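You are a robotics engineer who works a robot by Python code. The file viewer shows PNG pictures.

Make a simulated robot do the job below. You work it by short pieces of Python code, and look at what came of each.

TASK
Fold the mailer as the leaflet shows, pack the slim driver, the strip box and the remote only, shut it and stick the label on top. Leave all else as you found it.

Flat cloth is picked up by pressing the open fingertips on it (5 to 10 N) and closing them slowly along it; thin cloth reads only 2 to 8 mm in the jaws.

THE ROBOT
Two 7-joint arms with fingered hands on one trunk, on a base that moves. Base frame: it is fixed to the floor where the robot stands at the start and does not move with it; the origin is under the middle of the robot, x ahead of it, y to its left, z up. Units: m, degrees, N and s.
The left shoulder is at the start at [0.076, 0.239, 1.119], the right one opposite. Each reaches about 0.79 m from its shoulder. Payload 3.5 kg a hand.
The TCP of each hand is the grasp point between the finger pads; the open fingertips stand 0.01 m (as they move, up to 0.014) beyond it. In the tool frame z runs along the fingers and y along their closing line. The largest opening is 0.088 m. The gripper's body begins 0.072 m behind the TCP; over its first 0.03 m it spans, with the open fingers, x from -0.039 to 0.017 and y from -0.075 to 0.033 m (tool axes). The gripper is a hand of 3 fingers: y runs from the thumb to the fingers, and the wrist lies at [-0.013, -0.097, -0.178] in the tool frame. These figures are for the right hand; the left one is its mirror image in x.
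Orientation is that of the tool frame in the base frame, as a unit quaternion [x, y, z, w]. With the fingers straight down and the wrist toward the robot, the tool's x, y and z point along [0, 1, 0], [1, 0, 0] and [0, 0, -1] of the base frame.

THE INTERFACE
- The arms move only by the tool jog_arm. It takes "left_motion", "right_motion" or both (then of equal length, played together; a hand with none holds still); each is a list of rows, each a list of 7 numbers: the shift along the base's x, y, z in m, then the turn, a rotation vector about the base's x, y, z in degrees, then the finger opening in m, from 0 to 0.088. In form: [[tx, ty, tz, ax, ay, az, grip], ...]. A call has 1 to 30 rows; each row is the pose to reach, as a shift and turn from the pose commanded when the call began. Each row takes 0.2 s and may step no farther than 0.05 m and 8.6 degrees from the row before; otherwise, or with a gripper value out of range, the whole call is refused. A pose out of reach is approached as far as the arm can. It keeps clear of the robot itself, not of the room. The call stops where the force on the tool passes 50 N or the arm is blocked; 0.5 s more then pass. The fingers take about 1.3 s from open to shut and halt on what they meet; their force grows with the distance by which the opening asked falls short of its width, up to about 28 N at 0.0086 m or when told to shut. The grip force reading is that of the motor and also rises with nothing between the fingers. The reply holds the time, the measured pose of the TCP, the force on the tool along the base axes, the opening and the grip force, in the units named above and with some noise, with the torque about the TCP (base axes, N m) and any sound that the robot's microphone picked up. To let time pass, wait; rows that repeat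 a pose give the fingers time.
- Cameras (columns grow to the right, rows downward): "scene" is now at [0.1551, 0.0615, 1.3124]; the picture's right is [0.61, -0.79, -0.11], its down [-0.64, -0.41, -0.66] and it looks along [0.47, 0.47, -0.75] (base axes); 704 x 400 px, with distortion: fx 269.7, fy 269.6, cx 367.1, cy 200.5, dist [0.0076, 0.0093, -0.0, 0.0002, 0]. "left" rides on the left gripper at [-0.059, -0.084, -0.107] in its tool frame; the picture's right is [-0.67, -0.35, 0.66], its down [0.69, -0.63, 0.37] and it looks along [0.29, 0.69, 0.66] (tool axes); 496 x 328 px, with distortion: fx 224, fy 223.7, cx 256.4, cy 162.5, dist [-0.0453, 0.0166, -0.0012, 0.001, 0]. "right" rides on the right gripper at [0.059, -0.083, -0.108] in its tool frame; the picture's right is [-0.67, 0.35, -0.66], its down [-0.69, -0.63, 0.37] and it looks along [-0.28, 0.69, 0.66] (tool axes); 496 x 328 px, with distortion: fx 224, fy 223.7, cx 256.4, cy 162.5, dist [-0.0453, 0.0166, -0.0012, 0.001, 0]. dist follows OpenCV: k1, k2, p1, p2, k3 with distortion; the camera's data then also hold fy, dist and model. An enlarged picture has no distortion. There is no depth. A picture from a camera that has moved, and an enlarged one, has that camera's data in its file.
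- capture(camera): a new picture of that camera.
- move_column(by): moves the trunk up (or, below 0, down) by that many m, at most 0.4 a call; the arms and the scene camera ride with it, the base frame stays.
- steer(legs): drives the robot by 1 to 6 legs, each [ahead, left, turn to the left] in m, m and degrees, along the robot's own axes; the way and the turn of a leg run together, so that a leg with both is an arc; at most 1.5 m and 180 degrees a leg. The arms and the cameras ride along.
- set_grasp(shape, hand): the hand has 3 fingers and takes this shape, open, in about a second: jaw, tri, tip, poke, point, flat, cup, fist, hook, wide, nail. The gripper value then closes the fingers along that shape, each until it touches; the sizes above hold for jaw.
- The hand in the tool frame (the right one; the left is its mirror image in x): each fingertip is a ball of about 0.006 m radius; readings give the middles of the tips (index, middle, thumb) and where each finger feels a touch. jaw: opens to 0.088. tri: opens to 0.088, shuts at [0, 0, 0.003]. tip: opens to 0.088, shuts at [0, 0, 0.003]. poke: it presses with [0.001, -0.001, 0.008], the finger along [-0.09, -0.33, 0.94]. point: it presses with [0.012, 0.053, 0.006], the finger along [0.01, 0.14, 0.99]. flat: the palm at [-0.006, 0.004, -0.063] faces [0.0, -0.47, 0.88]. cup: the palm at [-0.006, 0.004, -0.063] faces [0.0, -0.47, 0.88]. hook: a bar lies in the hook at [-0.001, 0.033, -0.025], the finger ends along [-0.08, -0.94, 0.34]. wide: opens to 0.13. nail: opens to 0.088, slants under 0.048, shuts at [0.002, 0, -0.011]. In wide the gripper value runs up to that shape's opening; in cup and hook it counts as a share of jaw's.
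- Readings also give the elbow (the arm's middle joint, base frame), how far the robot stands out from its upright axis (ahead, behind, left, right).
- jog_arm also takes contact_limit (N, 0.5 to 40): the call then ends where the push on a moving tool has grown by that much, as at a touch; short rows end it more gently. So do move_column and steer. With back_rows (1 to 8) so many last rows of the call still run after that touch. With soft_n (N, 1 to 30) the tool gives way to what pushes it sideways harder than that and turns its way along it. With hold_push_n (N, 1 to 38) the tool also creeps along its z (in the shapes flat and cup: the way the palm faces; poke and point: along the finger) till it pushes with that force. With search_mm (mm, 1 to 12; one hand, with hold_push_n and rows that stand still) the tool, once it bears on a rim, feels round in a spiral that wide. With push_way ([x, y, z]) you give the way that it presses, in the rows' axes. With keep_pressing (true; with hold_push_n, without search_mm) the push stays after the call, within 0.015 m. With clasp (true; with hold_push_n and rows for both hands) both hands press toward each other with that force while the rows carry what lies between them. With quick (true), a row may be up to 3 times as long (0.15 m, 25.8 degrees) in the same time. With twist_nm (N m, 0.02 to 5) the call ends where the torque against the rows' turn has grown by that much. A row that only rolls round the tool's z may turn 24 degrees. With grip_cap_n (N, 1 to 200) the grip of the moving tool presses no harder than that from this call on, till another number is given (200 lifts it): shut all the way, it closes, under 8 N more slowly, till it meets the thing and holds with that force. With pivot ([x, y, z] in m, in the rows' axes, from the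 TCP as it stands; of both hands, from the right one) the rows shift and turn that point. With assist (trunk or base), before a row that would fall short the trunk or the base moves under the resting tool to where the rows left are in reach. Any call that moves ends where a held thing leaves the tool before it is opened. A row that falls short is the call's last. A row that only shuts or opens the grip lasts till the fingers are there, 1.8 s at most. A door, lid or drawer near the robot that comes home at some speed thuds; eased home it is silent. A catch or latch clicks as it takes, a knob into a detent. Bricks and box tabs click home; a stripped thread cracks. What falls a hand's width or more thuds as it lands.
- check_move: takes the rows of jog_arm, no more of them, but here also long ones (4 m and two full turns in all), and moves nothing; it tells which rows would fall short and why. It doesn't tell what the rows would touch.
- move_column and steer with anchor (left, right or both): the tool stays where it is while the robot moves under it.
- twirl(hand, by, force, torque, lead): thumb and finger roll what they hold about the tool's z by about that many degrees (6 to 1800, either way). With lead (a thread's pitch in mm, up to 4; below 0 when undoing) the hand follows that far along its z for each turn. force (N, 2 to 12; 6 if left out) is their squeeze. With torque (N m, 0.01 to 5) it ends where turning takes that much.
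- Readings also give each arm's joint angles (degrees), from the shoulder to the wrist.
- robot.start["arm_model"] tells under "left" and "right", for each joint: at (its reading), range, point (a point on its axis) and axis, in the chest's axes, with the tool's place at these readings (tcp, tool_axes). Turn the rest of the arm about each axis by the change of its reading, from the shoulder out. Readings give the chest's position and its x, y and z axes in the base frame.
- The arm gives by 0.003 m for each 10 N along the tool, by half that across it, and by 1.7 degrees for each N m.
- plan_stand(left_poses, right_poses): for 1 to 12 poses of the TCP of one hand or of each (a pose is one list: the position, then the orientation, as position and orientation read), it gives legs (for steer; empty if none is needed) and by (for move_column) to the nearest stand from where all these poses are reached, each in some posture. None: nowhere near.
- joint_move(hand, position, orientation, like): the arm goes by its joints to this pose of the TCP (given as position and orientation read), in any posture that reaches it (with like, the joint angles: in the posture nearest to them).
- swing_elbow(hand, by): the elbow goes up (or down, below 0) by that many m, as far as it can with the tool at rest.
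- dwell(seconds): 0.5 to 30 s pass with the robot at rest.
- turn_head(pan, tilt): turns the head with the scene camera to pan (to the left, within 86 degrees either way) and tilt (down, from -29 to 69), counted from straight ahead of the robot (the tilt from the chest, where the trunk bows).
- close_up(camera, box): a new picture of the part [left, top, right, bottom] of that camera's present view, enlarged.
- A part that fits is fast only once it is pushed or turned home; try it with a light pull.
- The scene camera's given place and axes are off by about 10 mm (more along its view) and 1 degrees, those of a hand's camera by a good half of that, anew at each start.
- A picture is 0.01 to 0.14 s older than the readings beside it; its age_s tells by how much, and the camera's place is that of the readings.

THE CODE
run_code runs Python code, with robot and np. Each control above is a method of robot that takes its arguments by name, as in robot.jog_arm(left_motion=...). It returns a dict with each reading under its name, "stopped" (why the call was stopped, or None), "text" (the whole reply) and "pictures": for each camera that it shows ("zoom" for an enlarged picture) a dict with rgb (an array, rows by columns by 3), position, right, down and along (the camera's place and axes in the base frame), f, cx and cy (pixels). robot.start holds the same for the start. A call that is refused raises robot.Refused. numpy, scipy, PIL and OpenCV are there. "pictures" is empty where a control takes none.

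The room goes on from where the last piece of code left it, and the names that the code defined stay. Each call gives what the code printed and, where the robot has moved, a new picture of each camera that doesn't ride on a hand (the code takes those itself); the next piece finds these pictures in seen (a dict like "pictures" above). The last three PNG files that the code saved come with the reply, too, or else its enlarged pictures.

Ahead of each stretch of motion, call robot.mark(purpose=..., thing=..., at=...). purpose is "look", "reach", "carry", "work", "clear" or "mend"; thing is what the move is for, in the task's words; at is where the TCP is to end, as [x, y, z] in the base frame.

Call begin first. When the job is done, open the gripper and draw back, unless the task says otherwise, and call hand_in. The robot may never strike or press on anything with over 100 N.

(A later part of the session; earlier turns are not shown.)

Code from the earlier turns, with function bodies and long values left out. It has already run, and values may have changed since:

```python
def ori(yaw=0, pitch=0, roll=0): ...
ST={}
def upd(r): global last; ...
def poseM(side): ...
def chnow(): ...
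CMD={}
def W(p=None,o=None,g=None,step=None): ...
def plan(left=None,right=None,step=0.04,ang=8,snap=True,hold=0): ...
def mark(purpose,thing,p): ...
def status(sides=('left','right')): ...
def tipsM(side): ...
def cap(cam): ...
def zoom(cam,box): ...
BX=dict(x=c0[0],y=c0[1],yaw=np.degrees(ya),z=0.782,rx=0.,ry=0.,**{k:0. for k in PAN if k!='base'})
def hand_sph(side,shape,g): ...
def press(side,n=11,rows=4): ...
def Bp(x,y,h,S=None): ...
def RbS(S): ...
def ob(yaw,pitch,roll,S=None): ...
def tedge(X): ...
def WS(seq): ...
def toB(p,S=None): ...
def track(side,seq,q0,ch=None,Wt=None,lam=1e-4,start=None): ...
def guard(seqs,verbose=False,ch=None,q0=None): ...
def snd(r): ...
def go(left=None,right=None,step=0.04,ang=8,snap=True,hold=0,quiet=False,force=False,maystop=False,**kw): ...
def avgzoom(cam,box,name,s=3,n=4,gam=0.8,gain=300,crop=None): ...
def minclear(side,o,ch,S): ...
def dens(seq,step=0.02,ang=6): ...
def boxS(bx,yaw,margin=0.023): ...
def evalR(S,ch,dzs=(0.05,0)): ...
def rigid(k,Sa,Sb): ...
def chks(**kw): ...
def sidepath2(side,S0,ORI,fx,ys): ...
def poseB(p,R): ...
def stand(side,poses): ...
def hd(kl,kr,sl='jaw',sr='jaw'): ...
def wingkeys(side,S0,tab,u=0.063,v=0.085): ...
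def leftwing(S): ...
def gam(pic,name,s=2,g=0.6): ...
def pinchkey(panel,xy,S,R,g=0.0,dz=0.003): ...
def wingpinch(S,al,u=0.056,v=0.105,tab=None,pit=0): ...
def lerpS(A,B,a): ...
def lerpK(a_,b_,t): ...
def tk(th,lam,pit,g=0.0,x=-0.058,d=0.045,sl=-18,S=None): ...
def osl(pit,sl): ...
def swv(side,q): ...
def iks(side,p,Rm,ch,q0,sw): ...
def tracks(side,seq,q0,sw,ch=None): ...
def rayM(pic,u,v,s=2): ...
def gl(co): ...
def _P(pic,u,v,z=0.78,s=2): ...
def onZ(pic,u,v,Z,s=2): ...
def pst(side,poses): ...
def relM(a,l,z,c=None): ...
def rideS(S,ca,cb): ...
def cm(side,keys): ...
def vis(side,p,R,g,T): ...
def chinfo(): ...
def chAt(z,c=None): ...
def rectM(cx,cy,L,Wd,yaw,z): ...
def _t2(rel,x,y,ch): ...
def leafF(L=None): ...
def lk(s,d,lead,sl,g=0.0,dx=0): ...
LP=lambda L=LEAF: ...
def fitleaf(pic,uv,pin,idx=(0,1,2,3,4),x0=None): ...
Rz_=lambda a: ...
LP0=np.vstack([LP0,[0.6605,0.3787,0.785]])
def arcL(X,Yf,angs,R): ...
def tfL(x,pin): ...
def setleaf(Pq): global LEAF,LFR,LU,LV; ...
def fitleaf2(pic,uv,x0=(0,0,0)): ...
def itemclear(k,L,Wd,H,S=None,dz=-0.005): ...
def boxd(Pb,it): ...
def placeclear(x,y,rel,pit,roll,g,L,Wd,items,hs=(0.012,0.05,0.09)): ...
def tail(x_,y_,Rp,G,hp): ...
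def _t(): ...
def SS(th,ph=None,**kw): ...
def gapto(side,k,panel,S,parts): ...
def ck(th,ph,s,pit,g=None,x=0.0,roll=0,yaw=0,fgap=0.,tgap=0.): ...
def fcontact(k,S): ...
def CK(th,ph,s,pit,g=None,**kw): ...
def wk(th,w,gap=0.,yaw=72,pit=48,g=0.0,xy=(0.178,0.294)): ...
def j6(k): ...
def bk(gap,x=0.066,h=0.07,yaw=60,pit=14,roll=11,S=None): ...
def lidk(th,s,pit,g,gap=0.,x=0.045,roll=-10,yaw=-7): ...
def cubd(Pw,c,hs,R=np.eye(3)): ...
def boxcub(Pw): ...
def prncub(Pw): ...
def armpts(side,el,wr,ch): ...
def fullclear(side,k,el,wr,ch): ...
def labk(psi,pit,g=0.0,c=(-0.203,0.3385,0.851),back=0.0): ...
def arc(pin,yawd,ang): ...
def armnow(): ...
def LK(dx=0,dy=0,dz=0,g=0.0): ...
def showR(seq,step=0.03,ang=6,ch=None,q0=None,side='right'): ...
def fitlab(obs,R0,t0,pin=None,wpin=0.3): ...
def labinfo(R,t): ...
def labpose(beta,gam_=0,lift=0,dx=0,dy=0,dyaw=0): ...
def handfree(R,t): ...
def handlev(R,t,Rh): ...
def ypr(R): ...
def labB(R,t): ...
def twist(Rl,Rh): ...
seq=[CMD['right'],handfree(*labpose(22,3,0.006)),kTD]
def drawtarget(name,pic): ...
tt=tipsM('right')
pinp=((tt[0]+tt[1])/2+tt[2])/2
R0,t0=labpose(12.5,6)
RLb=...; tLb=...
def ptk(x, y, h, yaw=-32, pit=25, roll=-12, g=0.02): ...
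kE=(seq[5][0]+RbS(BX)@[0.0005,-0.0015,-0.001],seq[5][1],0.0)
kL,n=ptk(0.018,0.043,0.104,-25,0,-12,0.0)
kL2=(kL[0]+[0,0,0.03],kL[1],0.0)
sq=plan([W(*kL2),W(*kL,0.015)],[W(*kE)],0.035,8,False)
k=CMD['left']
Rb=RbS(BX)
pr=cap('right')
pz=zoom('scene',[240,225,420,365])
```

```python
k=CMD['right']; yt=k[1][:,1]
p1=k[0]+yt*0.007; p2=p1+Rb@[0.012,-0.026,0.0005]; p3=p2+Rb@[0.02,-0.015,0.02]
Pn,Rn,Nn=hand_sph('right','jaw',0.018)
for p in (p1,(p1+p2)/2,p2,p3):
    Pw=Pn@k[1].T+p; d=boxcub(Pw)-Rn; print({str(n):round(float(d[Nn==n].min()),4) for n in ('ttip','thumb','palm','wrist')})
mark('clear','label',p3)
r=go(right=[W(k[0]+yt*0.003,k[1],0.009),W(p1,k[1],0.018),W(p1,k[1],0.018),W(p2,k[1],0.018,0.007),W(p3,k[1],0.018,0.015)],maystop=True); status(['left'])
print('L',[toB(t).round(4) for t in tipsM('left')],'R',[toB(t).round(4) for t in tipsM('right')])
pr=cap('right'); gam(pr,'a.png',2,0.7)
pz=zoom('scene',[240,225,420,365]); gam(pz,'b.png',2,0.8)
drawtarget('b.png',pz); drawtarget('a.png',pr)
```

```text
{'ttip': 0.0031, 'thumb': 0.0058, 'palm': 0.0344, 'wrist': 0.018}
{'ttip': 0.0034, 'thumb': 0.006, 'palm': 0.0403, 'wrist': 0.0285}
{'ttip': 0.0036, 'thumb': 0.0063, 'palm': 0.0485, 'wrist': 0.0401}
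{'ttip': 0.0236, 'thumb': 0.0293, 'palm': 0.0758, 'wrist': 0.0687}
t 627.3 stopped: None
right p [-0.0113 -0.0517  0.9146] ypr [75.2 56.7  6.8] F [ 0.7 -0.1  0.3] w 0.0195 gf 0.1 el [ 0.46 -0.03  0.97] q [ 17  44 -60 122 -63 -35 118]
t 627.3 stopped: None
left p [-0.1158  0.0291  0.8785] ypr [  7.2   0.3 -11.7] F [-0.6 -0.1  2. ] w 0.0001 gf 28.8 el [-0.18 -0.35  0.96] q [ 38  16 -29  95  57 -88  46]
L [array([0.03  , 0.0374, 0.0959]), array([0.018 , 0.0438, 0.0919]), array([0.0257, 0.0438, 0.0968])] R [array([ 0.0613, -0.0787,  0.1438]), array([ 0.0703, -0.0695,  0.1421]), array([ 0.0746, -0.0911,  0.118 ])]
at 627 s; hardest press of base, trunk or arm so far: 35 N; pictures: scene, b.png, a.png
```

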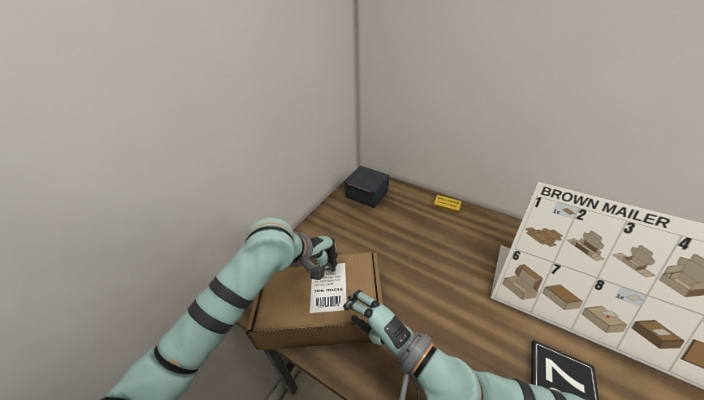

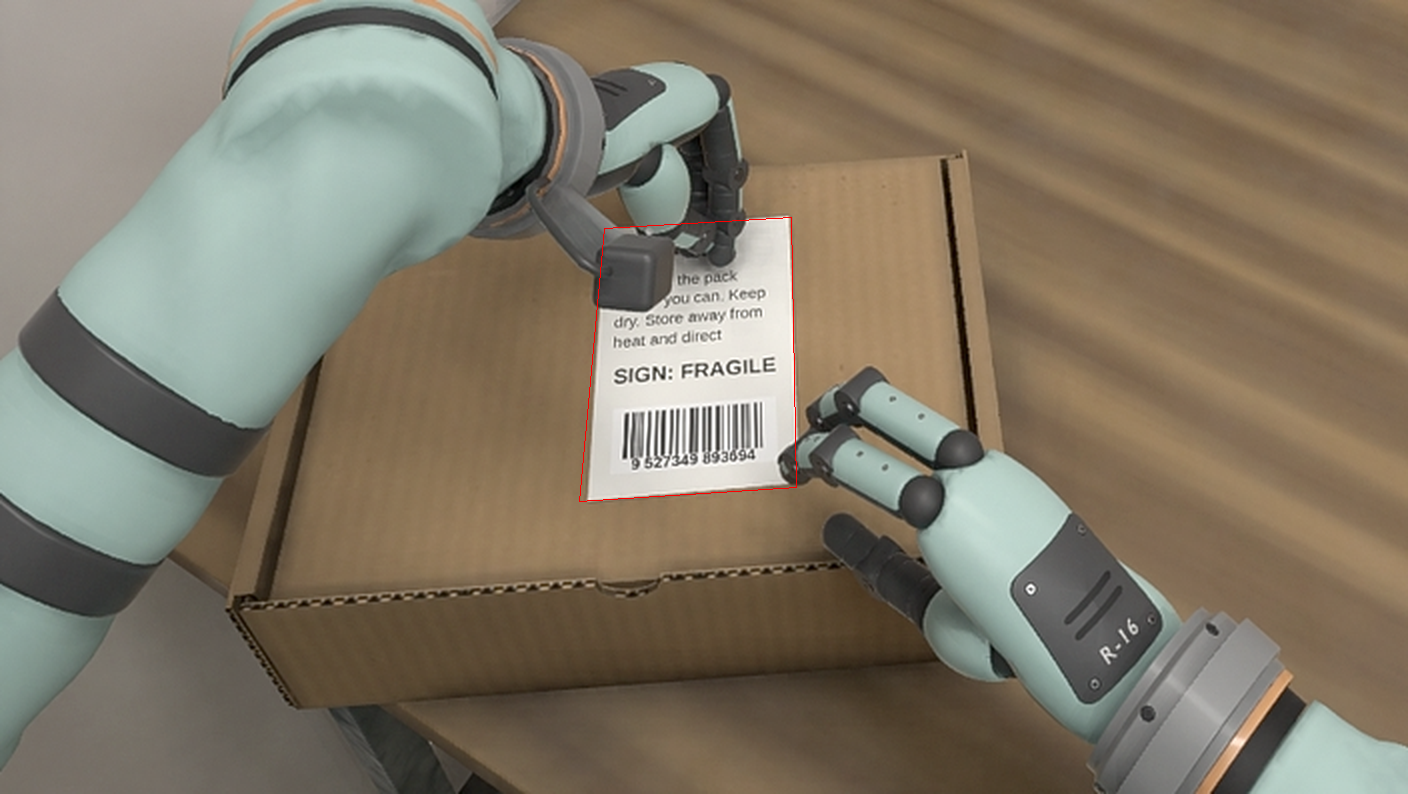

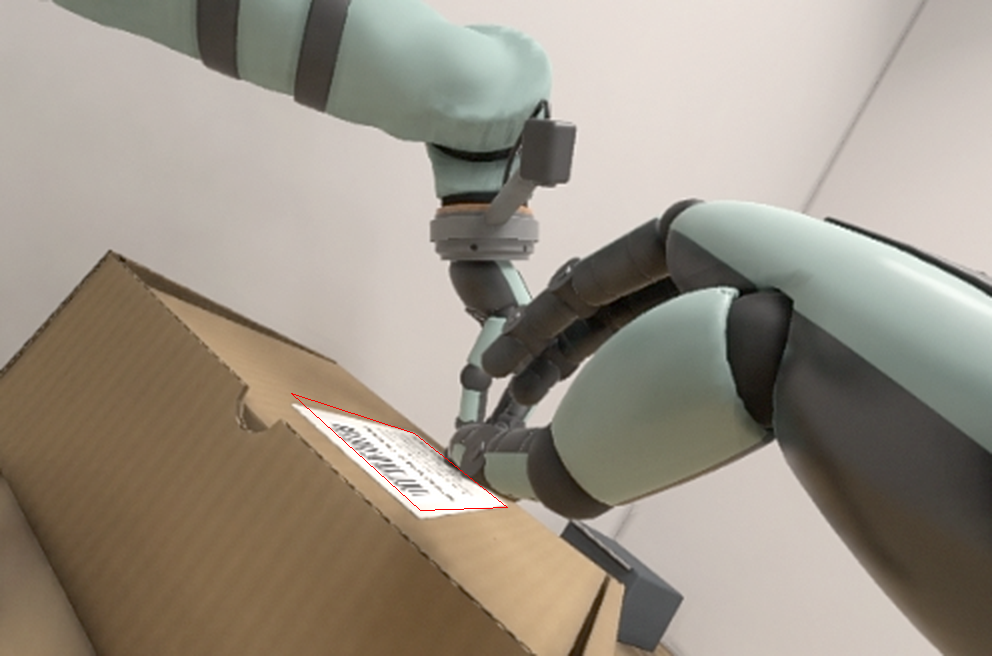

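```python
mark('work','label',Bp(0.022,-0.04,0.096))
r=press('left',8,6); print(snd(r)); print('L',[toB(t).round(4) for t in tipsM('left')])
z1=zoom('scene',[280,240,370,330]); gam(z1,'a.png',2,0.8); drawtarget('a.png',z1)
k=CMD['left']
r=go(left=[W(k[0]+Rb@[0,-0.012,0],k[1],0.0,0.004)],hold_push_n=6,push_way=[0,0,-1],keep_pressing=True,maystop=True)
print('L',[toB(t).round(4) for t in tipsM('left')])
z2=zoom('scene',[280,240,370,330]); gam(z2,'b.png',2,0.8); drawtarget('b.png',z2)
```

```text
t 628.8 stopped: None
left p [-0.1156  0.0294  0.8779] ypr [  7.2   0.4 -11.7] F [-1.5  3.4  8.3] w 0.0001 gf 27.4 el [-0.18 -0.35  0.97] q [ 38  16 -30  95  57 -88  46]
  > left_touch: [-, [0.009, -0.0004, 0.0022], -]
[]
L [array([0.0304, 0.0375, 0.0953]), array([0.018 , 0.0446, 0.0923]), array([0.0269, 0.0436, 0.0964])]
t 629.8 stopped: None
left p [-0.1107  0.0196  0.8786] ypr [  7.2   0.3 -11.6] F [-1.   1.8  5.4] w 0.0001 gf 27.9 el [-0.18 -0.35  0.96] q [ 37  16 -30  98  56 -89  48]
L [array([0.0292, 0.0266, 0.096 ]), array([0.0169, 0.0337, 0.093 ]), array([0.0258, 0.0327, 0.0971])]
at 630 s; hardest press of base, trunk or arm so far: 35 N; pictures: scene, a.png, b.png
```

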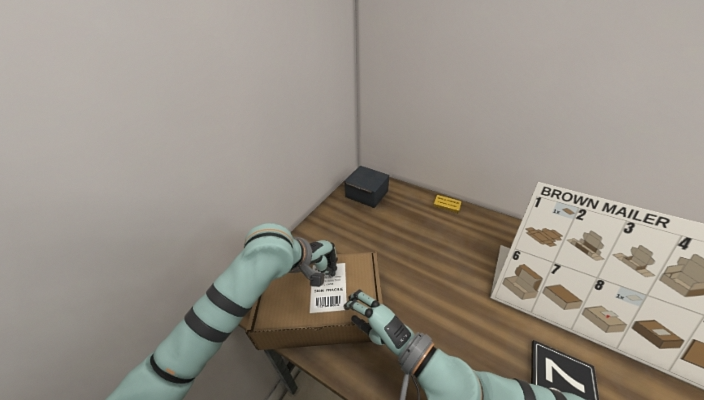

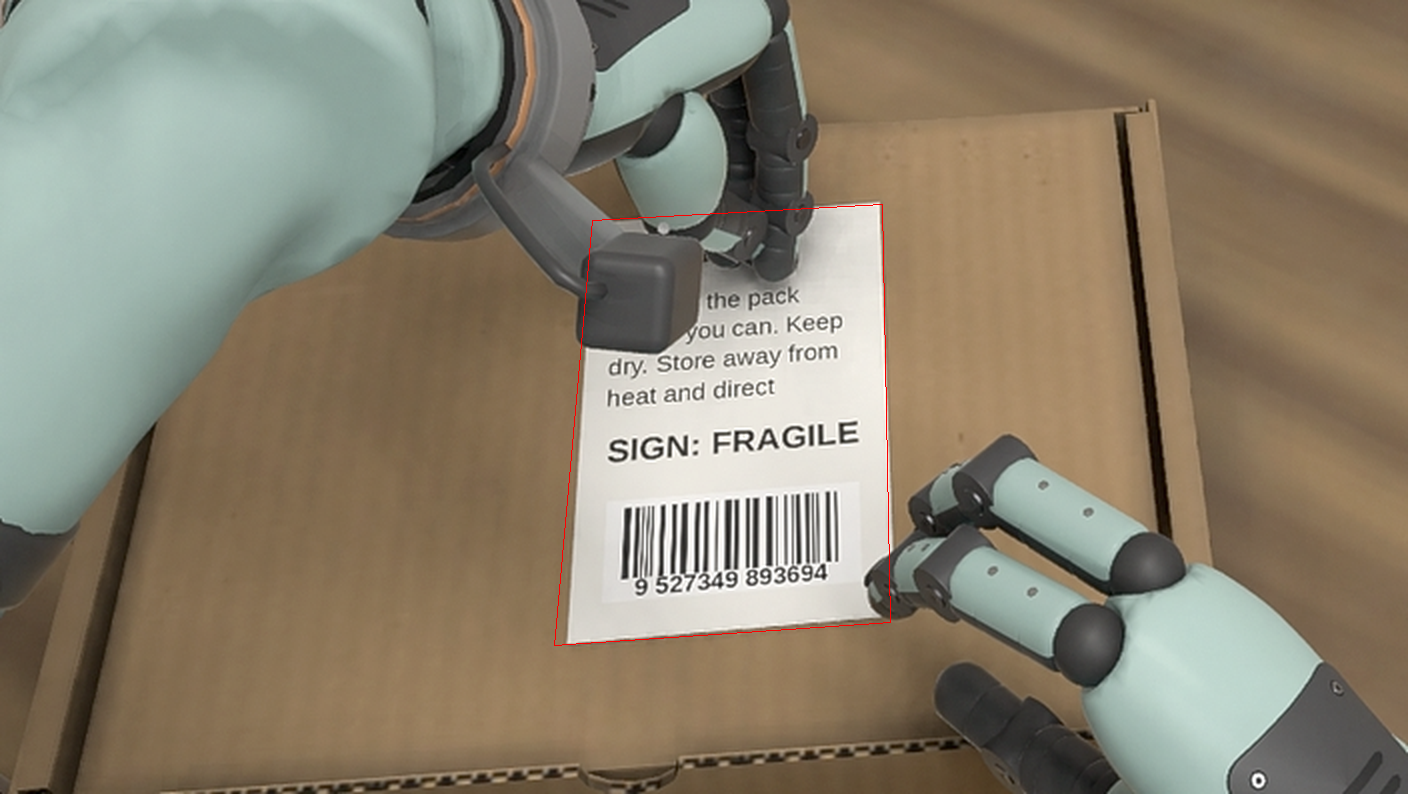

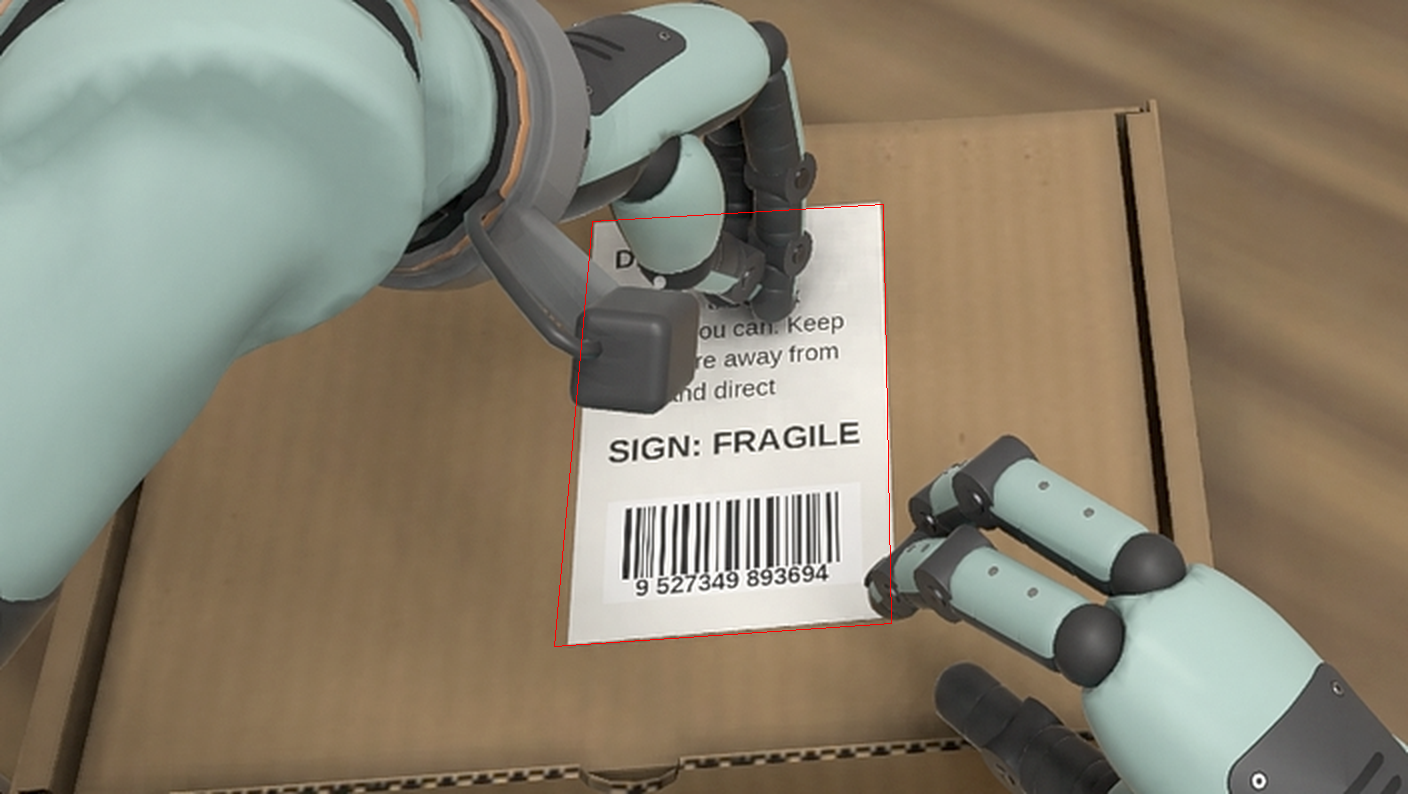

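```python
kR1=(CMD['right'][0]+[0.035,0.035,0.05],ori(65,42,4),0.05); kR2=(np.array([0.1,0.1,1.03]),ori(45,20,0),0.08)
showR([CMD['right'],kR1,kR2],0.05,10)
sq=plan(None,WS([kR1,kR2]),0.04,8,False); print(min(hd(CMD['left'],b)[0] for b in sq['right']))
mark('clear','label',kR2[0])
r=go(right=WS([kR1,kR2]),snap=False,grip_cap_n=200); status(['left'])
kl=CMD['left']; tipB=toB(tipsM('left')[1]); print(tipB)
def st(x,y): return (kl[0]+Rb@[x-tipB[0],y-tipB[1],0],kl[1],0.0)
path=[st(0.02,-0.04),st(0.012,-0.047),st(-0.003,-0.047),st(-0.008,-0.038),st(-0.008,0.04),st(0.0,0.048),st(0.04,0.048),st(0.048,0.04),st(0.048,-0.047)]
showR([kl]+path,0.09,10,side='left')
```

```text
[-0.011 -0.051  0.915] [ 17  44 -60 121 -64 -34 118] sw 59  [ 0.47 -0.03  0.97] {'hbox': (0.024, 'ttip')}
[ 0.006 -0.034  0.94 ] [ 21  50 -60 132 -34 -46 101] sw 65  [ 0.47 -0.01  1.  ] {'hbox': (0.043, 'ttip')}
[ 0.024 -0.016  0.965] [ 27  55 -59 140 -10 -60  94] sw 70  [0.47 0.02 1.02] {}
[0.043 0.013 0.981] [ 30  60 -54 143   6 -68  94] sw 74  [0.48 0.04 1.05] {}
[0.062 0.042 0.997] [ 34  65 -50 145  21 -75  95] sw 78  [0.49 0.05 1.08] {}
[0.081 0.071 1.014] [ 39  71 -46 145  37 -79  96] sw 82  [0.49 0.06 1.12] {}
[0.1  0.1  1.03] [ 44  76 -43 142  51 -83  96] sw 85  [0.5  0.07 1.16] {}
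0.044
t 631.9 stopped: None
right p [0.1006 0.1008 1.0309] ypr [45.2 20.   0.1] F [-0.6  0.8 -0.3] w 0.0802 gf 0.0 el [ 0.35 -0.08  0.92] q [  20   13    2  142   56 -121   49]
t 631.9 stopped: None
left p [-0.1106  0.0191  0.8783] ypr [  7.2   0.4 -11.7] F [-0.5  0.1  5.3] w 0.0001 gf 27.9 el [-0.18 -0.36  0.96] q [ 37  16 -30  98  56 -89  48]
[0.0162 0.0318 0.0928]
[-0.111  0.02   0.879] [ 37  16 -30  97  57 -89  47] sw 34  [-0.18 -0.35  0.96] {'hbox': (-0.003, 'mtip')}
[-0.069 -0.039  0.879] [ 28  17 -33 113  54 -96  56] sw 32  [-0.16 -0.4   0.93] {'hbox': (-0.003, 'mtip')}
[-0.072 -0.049  0.879] [ 26  18 -33 115  55 -96  56] sw 32  [-0.17 -0.41  0.93] {'hbox': (-0.003, 'mtip')}
[-0.085 -0.057  0.879] [ 25  20 -31 116  56 -96  54] sw 33  [-0.17 -0.42  0.93] {'hbox': (-0.003, 'mtip')}
[-0.094 -0.052  0.879] [ 26  21 -30 115  57 -95  53] sw 33  [-0.18 -0.42  0.94] {'hbox': (-0.003, 'mtip')}
[-0.136  0.014  0.879] [ 37  19 -28  97  59 -88  44] sw 35  [-0.19 -0.36  0.96] {'hbox': (-0.003, 'mtip')}
[-0.133  0.025  0.879] [ 38  17 -28  94  59 -87  44] sw 35  [-0.19 -0.35  0.97] {'hbox': (-0.003, 'mtip')}
[-0.099  0.046  0.879] [ 40  13 -31  91  55 -87  47] sw 33  [-0.17 -0.33  0.97] {'hbox': (-0.003, 'mtip')}
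[-0.088  0.043  0.879] [ 40  12 -32  92  54 -87  48] sw 33  [-0.16 -0.33  0.96] {'hbox': (-0.003, 'mtip')}
[-0.042 -0.03   0.879] [ 28  13 -36 112  51 -97  58] sw 30  [-0.15 -0.39  0.93] {'hbox': (-0.003, 'mtip')}
at 632 s; hardest press of base, trunk or arm so far: 35 N; pictures: scene
```

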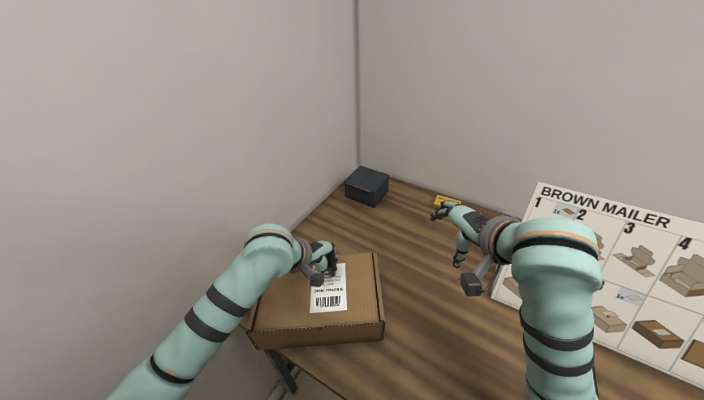

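```python
mark('work','label',path[-1][0])
r=go(left=WS(path[:2]),step=0.009,snap=False,hold_push_n=7,push_way=[0,0,-1],keep_pressing=True,maystop=True)
print('L',[toB(t).round(4) for t in tipsM('left')])
z2=zoom('scene',[240,225,420,365]); gam(z2,'b.png',2,0.8); drawtarget('b.png',z2)
```

```text
t 634.3 stopped: None
left p [-0.0714 -0.0494  0.8753] ypr [  7.2   0.4 -11.7] F [0.2 1.1 6. ] w 0.0001 gf 28.5 el [-0.17 -0.41  0.93] q [ 26  18 -33 115  54 -96  56]
L [array([ 0.0256, -0.0527,  0.0927]), array([ 0.0134, -0.0461,  0.09  ]), array([ 0.0222, -0.0466,  0.0938])]
at 634 s; hardest press of base, trunk or arm so far: 35 N; pictures: scene, b.png
```

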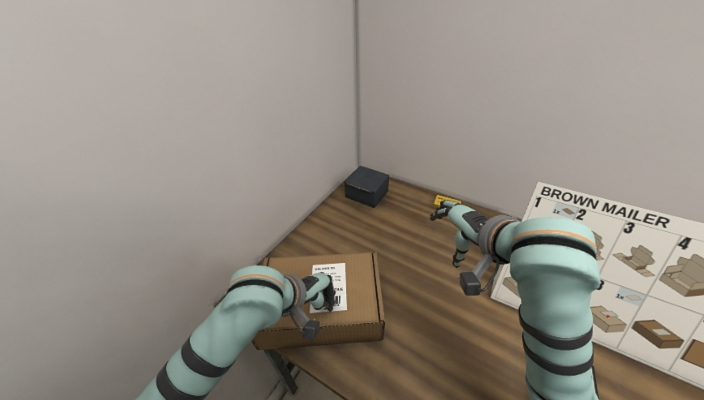

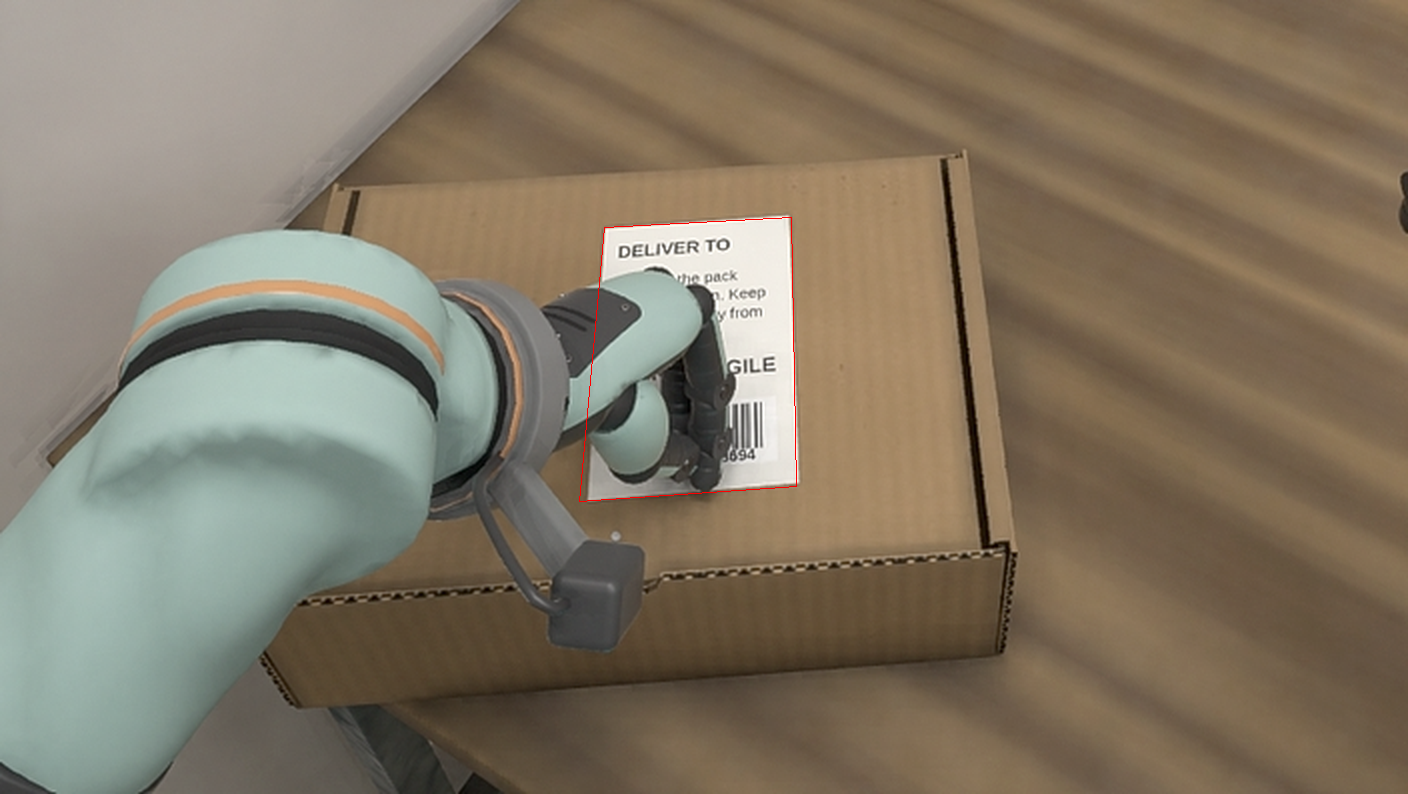

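```python
kl=CMD['left']; tipB=toB(tipsM('left')[1]); print(tipB)
def st(x,y): return (kl[0]+Rb@[x-tipB[0],y-tipB[1],0.03*(y-tipB[1])],kl[1],0.0)
path=[st(-0.002,-0.047),st(-0.008,-0.038),st(-0.008,0.04),st(0.0,0.048),st(0.04,0.048),st(0.048,0.04),st(0.049,-0.047)]
r=go(left=WS(path),step=0.01,snap=False,hold_push_n=7,push_way=[0,0,-1],maystop=True)
print('L',[toB(t).round(4) for t in tipsM('left')])
z2=zoom('scene',[240,225,420,365]); gam(z2,'b.png',2,0.8); drawtarget('b.png',z2)
kl=CMD['left']
Lr=[kl,(kl[0]+[0,0,0.035],kl[1],0.0),(Bp(-0.04,-0.05,0.2),ob(-12,14,-12),0.04),(Bp(-0.13,0.0,0.28),ob(0,24,-12),0.08)]
showR(Lr,0.05,10,side='left')
```

```text
[ 0.0134 -0.0461  0.09  ]
t 640.0 stopped: None
left p [-0.0409 -0.0313  0.873 ] ypr [  7.3   0.1 -11.9] F [-1.5  1.1  7.3] w 0.0001 gf 28.1 el [-0.15 -0.39  0.93] q [ 28  14 -37 112  50 -96  59]
L [array([ 0.0612, -0.0544,  0.091 ]), array([ 0.0464, -0.0513,  0.09  ]), array([ 0.0582, -0.047 ,  0.0919])]
[-0.041 -0.031  0.873] [ 28  14 -36 112  51 -96  58] sw 31  [-0.15 -0.39  0.93] {'hbox': (-0.008, 'mtip')}
[-0.041 -0.031  0.908] [  31   13  -34  115   56 -104   63] sw 30  [-0.15 -0.37  0.94] {'hbox': (0.027, 'mtip')}
[-0.069 -0.048  0.933] [  28   16  -31  123   54 -106   66] sw 30  [-0.16 -0.39  0.94] {'hbox': (0.052, 'ttip')}
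[-0.096 -0.065  0.957] [  26   19  -27  130   52 -107   69] sw 29  [-0.17 -0.41  0.93] {}
[-0.124 -0.082  0.982] [  23   21  -23  135   51 -108   71] sw 29  [-0.17 -0.43  0.93] {}
[-0.158 -0.084  1.009] [  25   23  -18  137   51 -110   72] sw 29  [-0.19 -0.43  0.94] {}
[-0.192 -0.085  1.036] [  27   24  -13  137   52 -111   74] sw 29  [-0.2  -0.43  0.95] {}
[-0.227 -0.087  1.062] [  29   26   -8  136   52 -111   74] sw 29  [-0.21 -0.42  0.96] {}
at 640 s; hardest press of base, trunk or arm so far: 35 N; pictures: scene, b.png
```

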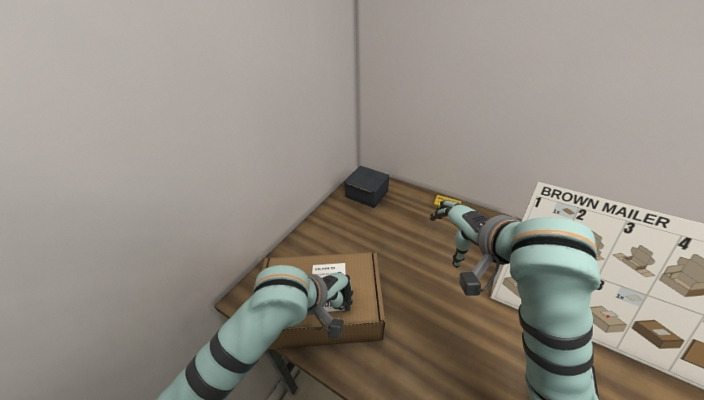

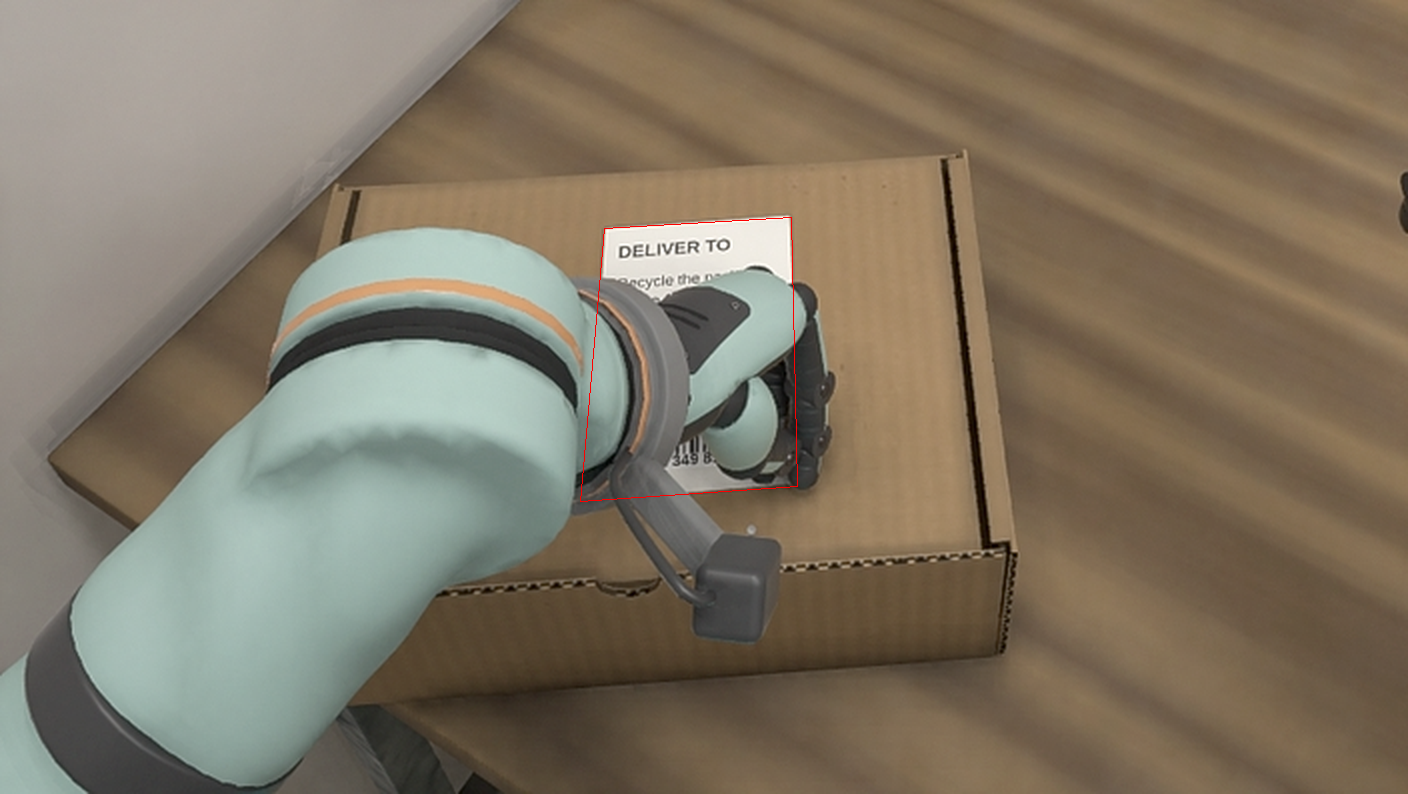

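```python
Lr=[kl,(kl[0]+[0,0,0.035],kl[1],0.0),(Bp(-0.02,-0.015,0.2),ob(-12,14,-12),0.04),(Bp(-0.07,0.045,0.29),ob(0,26,-14),0.08)]
showR(Lr,0.06,10,side='left')
mark('clear','label',Lr[-1][0])
r=go(left=WS(Lr[1:]),snap=False)
print(armnow())
z2=avgzoom('scene',[235,235,405,360],'b.png',s=2,gam=0.8,gain=285); drawtarget('b.png',z2)
ps=cap('scene'); gam(ps,'a.png',2,0.8)
pr=cap('right'); gam(pr,'c.png',2,0.8)
print(last['text'][-400:])
```

```text
[-0.041 -0.031  0.873] [ 28  14 -36 112  51 -96  58] sw 31  [-0.15 -0.39  0.93] {'hbox': (-0.008, 'mtip')}
[-0.041 -0.031  0.908] [  31   13  -34  115   56 -104   63] sw 30  [-0.15 -0.37  0.94] {'hbox': (0.027, 'mtip')}
[-0.069 -0.035  0.933] [  30   15  -31  120   54 -105   66] sw 30  [-0.16 -0.38  0.94] {'hbox': (0.052, 'ttip')}
[-0.097 -0.038  0.957] [  29   17  -27  124   51 -105   68] sw 29  [-0.17 -0.39  0.94] {}
[-0.126 -0.041  0.982] [  29   19  -24  127   48 -105   70] sw 29  [-0.18 -0.4   0.94] {}
[-0.163 -0.029  1.027] [  32   18  -20  128   45 -107   73] sw 28  [-0.18 -0.38  0.95] {}
[-0.2   -0.017  1.072] [  37   18  -16  126   41 -108   76] sw 27  [-0.19 -0.36  0.97] {}
t 642.0 stopped: None
left p [-0.2013 -0.0185  1.0697] ypr [ 32.1  25.8 -14. ] F [0.4 0.4 0.8] w 0.0739 gf 0.0 el [-0.19 -0.36  0.96] q [  36   17  -16  127   40 -108   75]
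  resync left [-0.0015 -0.0011 -0.0025]
{'left': {'hbox': (0.171, 'ttip'), 'hprn': (0.4007, 'itip'), 'htab': 0.261, 'abox': 0.151, 'atab': 0.223, 'awall': 0.103, 'aleaf': 0.593, 'sw': 26}, 'right': {'hbox': (0.179, 'ttip'), 'hprn': (0.3708, 'itip'), 'htab': 0.224, 'abox': 0.237, 'atab': 0.075, 'awall': 0.519, 'aleaf': 0.246, 'sw': 13}}
s z of: [310.0, -50.0]
trunk travel left (down, up): [-0.273, 0.182]
robot x, y, heading: [0.2895, 0.0916, 60.7]
stands out: [0.566, 0.26, 0.365, 0.358]
chest position: [0.2885, 0.0911, 1.1974]
chest axes: [[0.4889, 0.8676, -0.0901], [-0.8712, 0.491, 0.0002], [0.0444, 0.0784, 0.9959]]
head pan, tilt: [-8.0, 35.9]
hardest press of base, trunk or arm so far: 35 N
stops so far: 6, the hardest at 52 N
at 642 s; hardest press of base, trunk or arm so far: 35 N; pictures: scene, b.png, a.png, c.png
```

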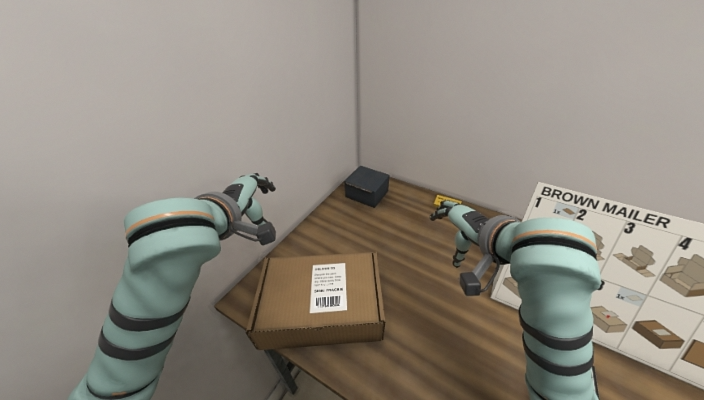

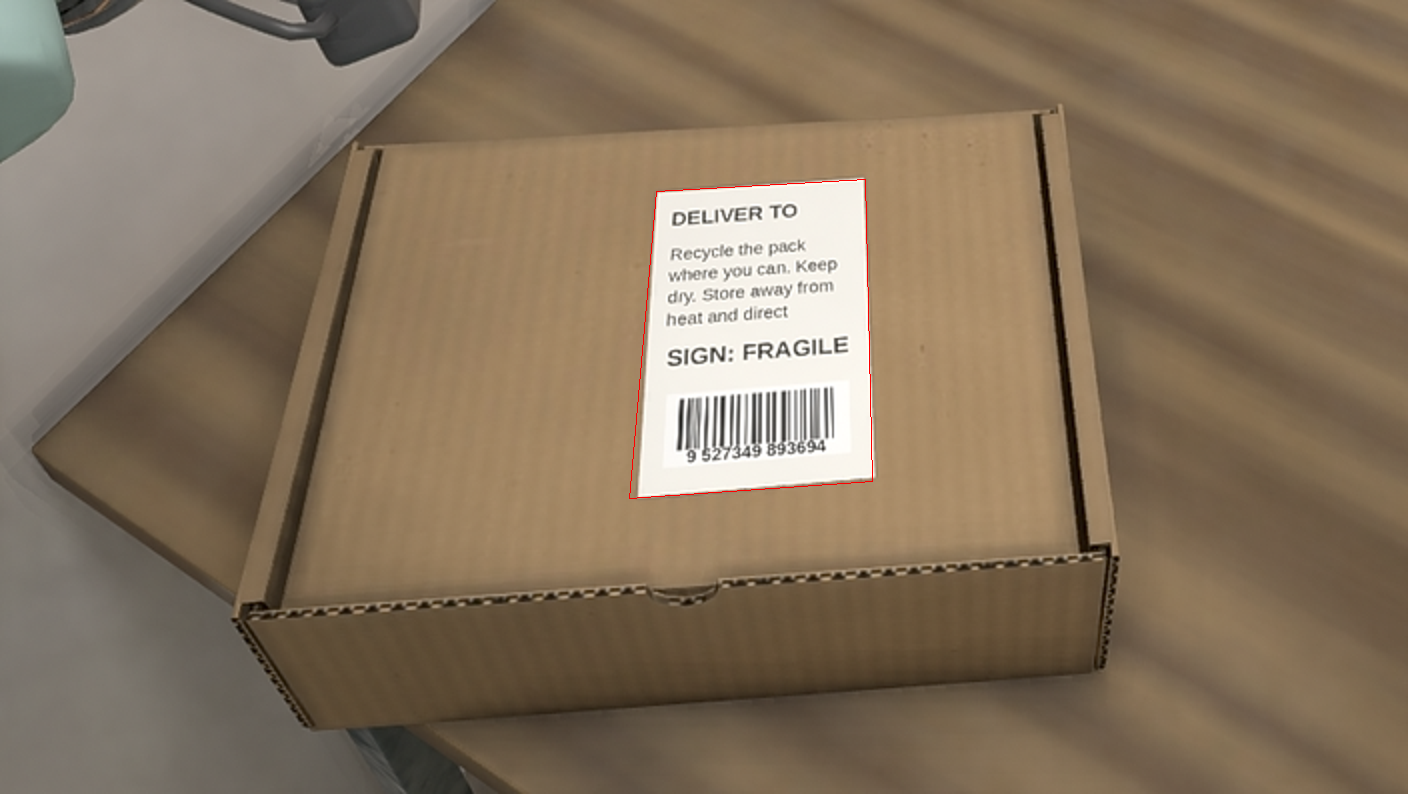

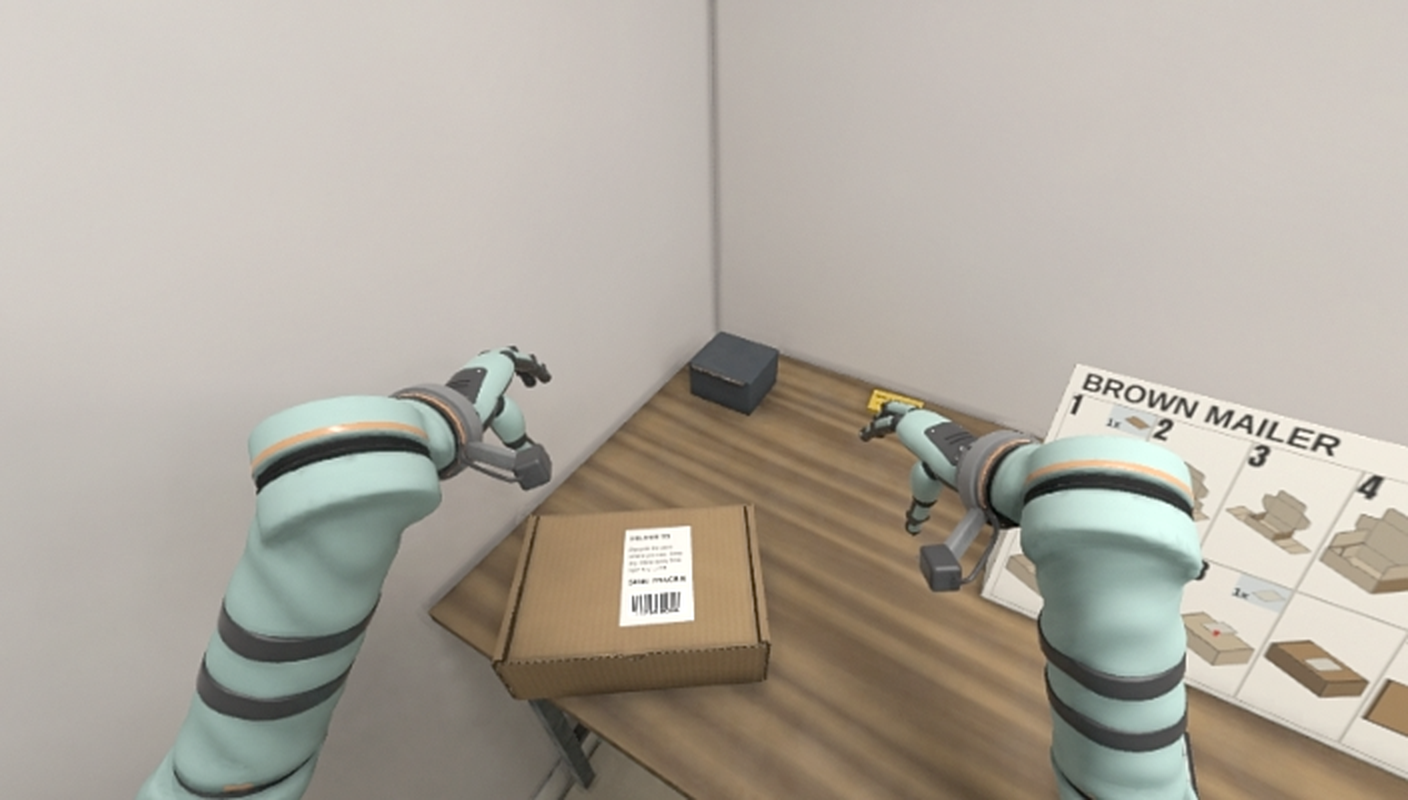

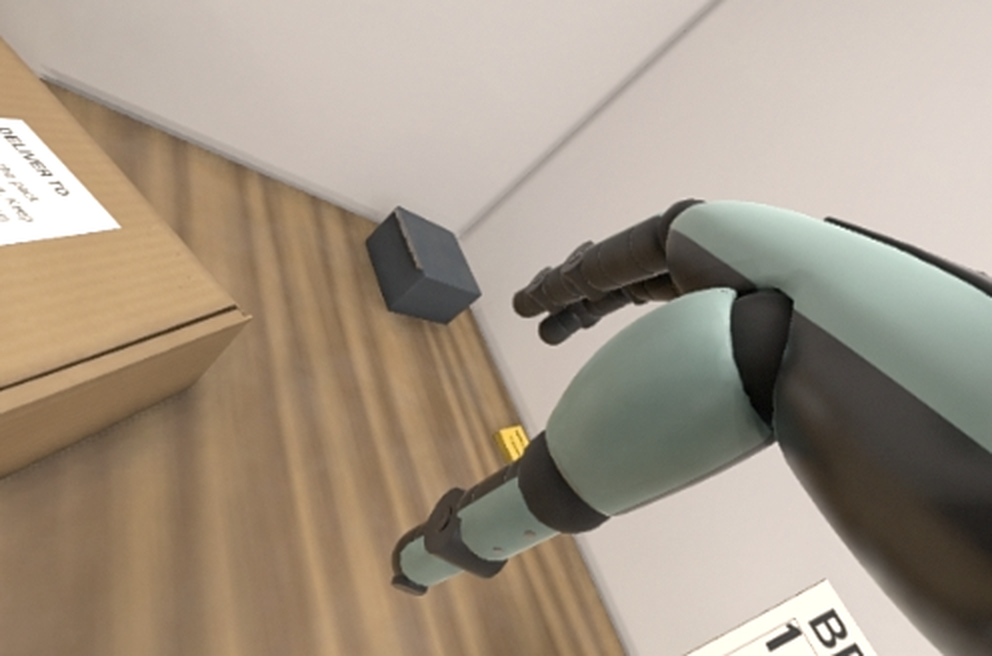

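```python
c=[toB(onZ(z2,u,v,z)) for (u,v,z) in [(637,497,0.8675),(875,478,0.8675),(864,178,0.8705),(656,191,0.8705)]]
c=np.array(c); print('label corners',c[:,:2].round(4),'centre',c.mean(0).round(4),'yaw',np.degrees(np.arctan2(-((c[2]+c[3])-(c[0]+c[1]))[0],((c[2]+c[3])-(c[0]+c[1]))[1])).round(1))
print('plate corners (from the last clear view)',onZ(ps,533*2+.5,342*2+.5,0.79).round(3),onZ(ps,592*2+.5,367*2+.5,0.79).round(3))
print('leaflet BL',onZ(ps,983,595,0.78).round(3),'was',LP0[0],' TL',onZ(ps,1077,364,1.047).round(3),'was',LP0[2])
print('printer corner',onZ(ps,750,414,0.78).round(3))
print('box corners',[Bp(a,b,0).round(3)[:2].tolist() for a,b in ((-.135,-.089),(.135,-.089),(.135,.089),(-.135,.089))],tedge(-0.18))
```

```text
label corners [[-0.0166 -0.0569]
 [ 0.0595 -0.056 ]
 [ 0.0579  0.0588]
 [-0.0186  0.0582]] centre [0.0206 0.001  0.0868] yaw 0.9
plate corners (from the last clear view) [0.332 0.129 0.79 ] [0.438 0.134 0.79 ]
leaflet BL [0.239 0.202 0.78 ] was [0.2321 0.202  0.78  ]  TL [0.235 0.343 1.047] was [0.2349 0.3466 1.047 ]
printer corner [-0.167  0.362  0.78 ]
box corners [[-0.183, -0.165], [0.045, -0.021], [-0.05, 0.129], [-0.278, -0.015]] -0.1414
at 642 s; hardest press of base, trunk or arm so far: 35 N; pictures: none, as the robot has not moved
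```

Request:
hand_in()

```text
Handed in.
```

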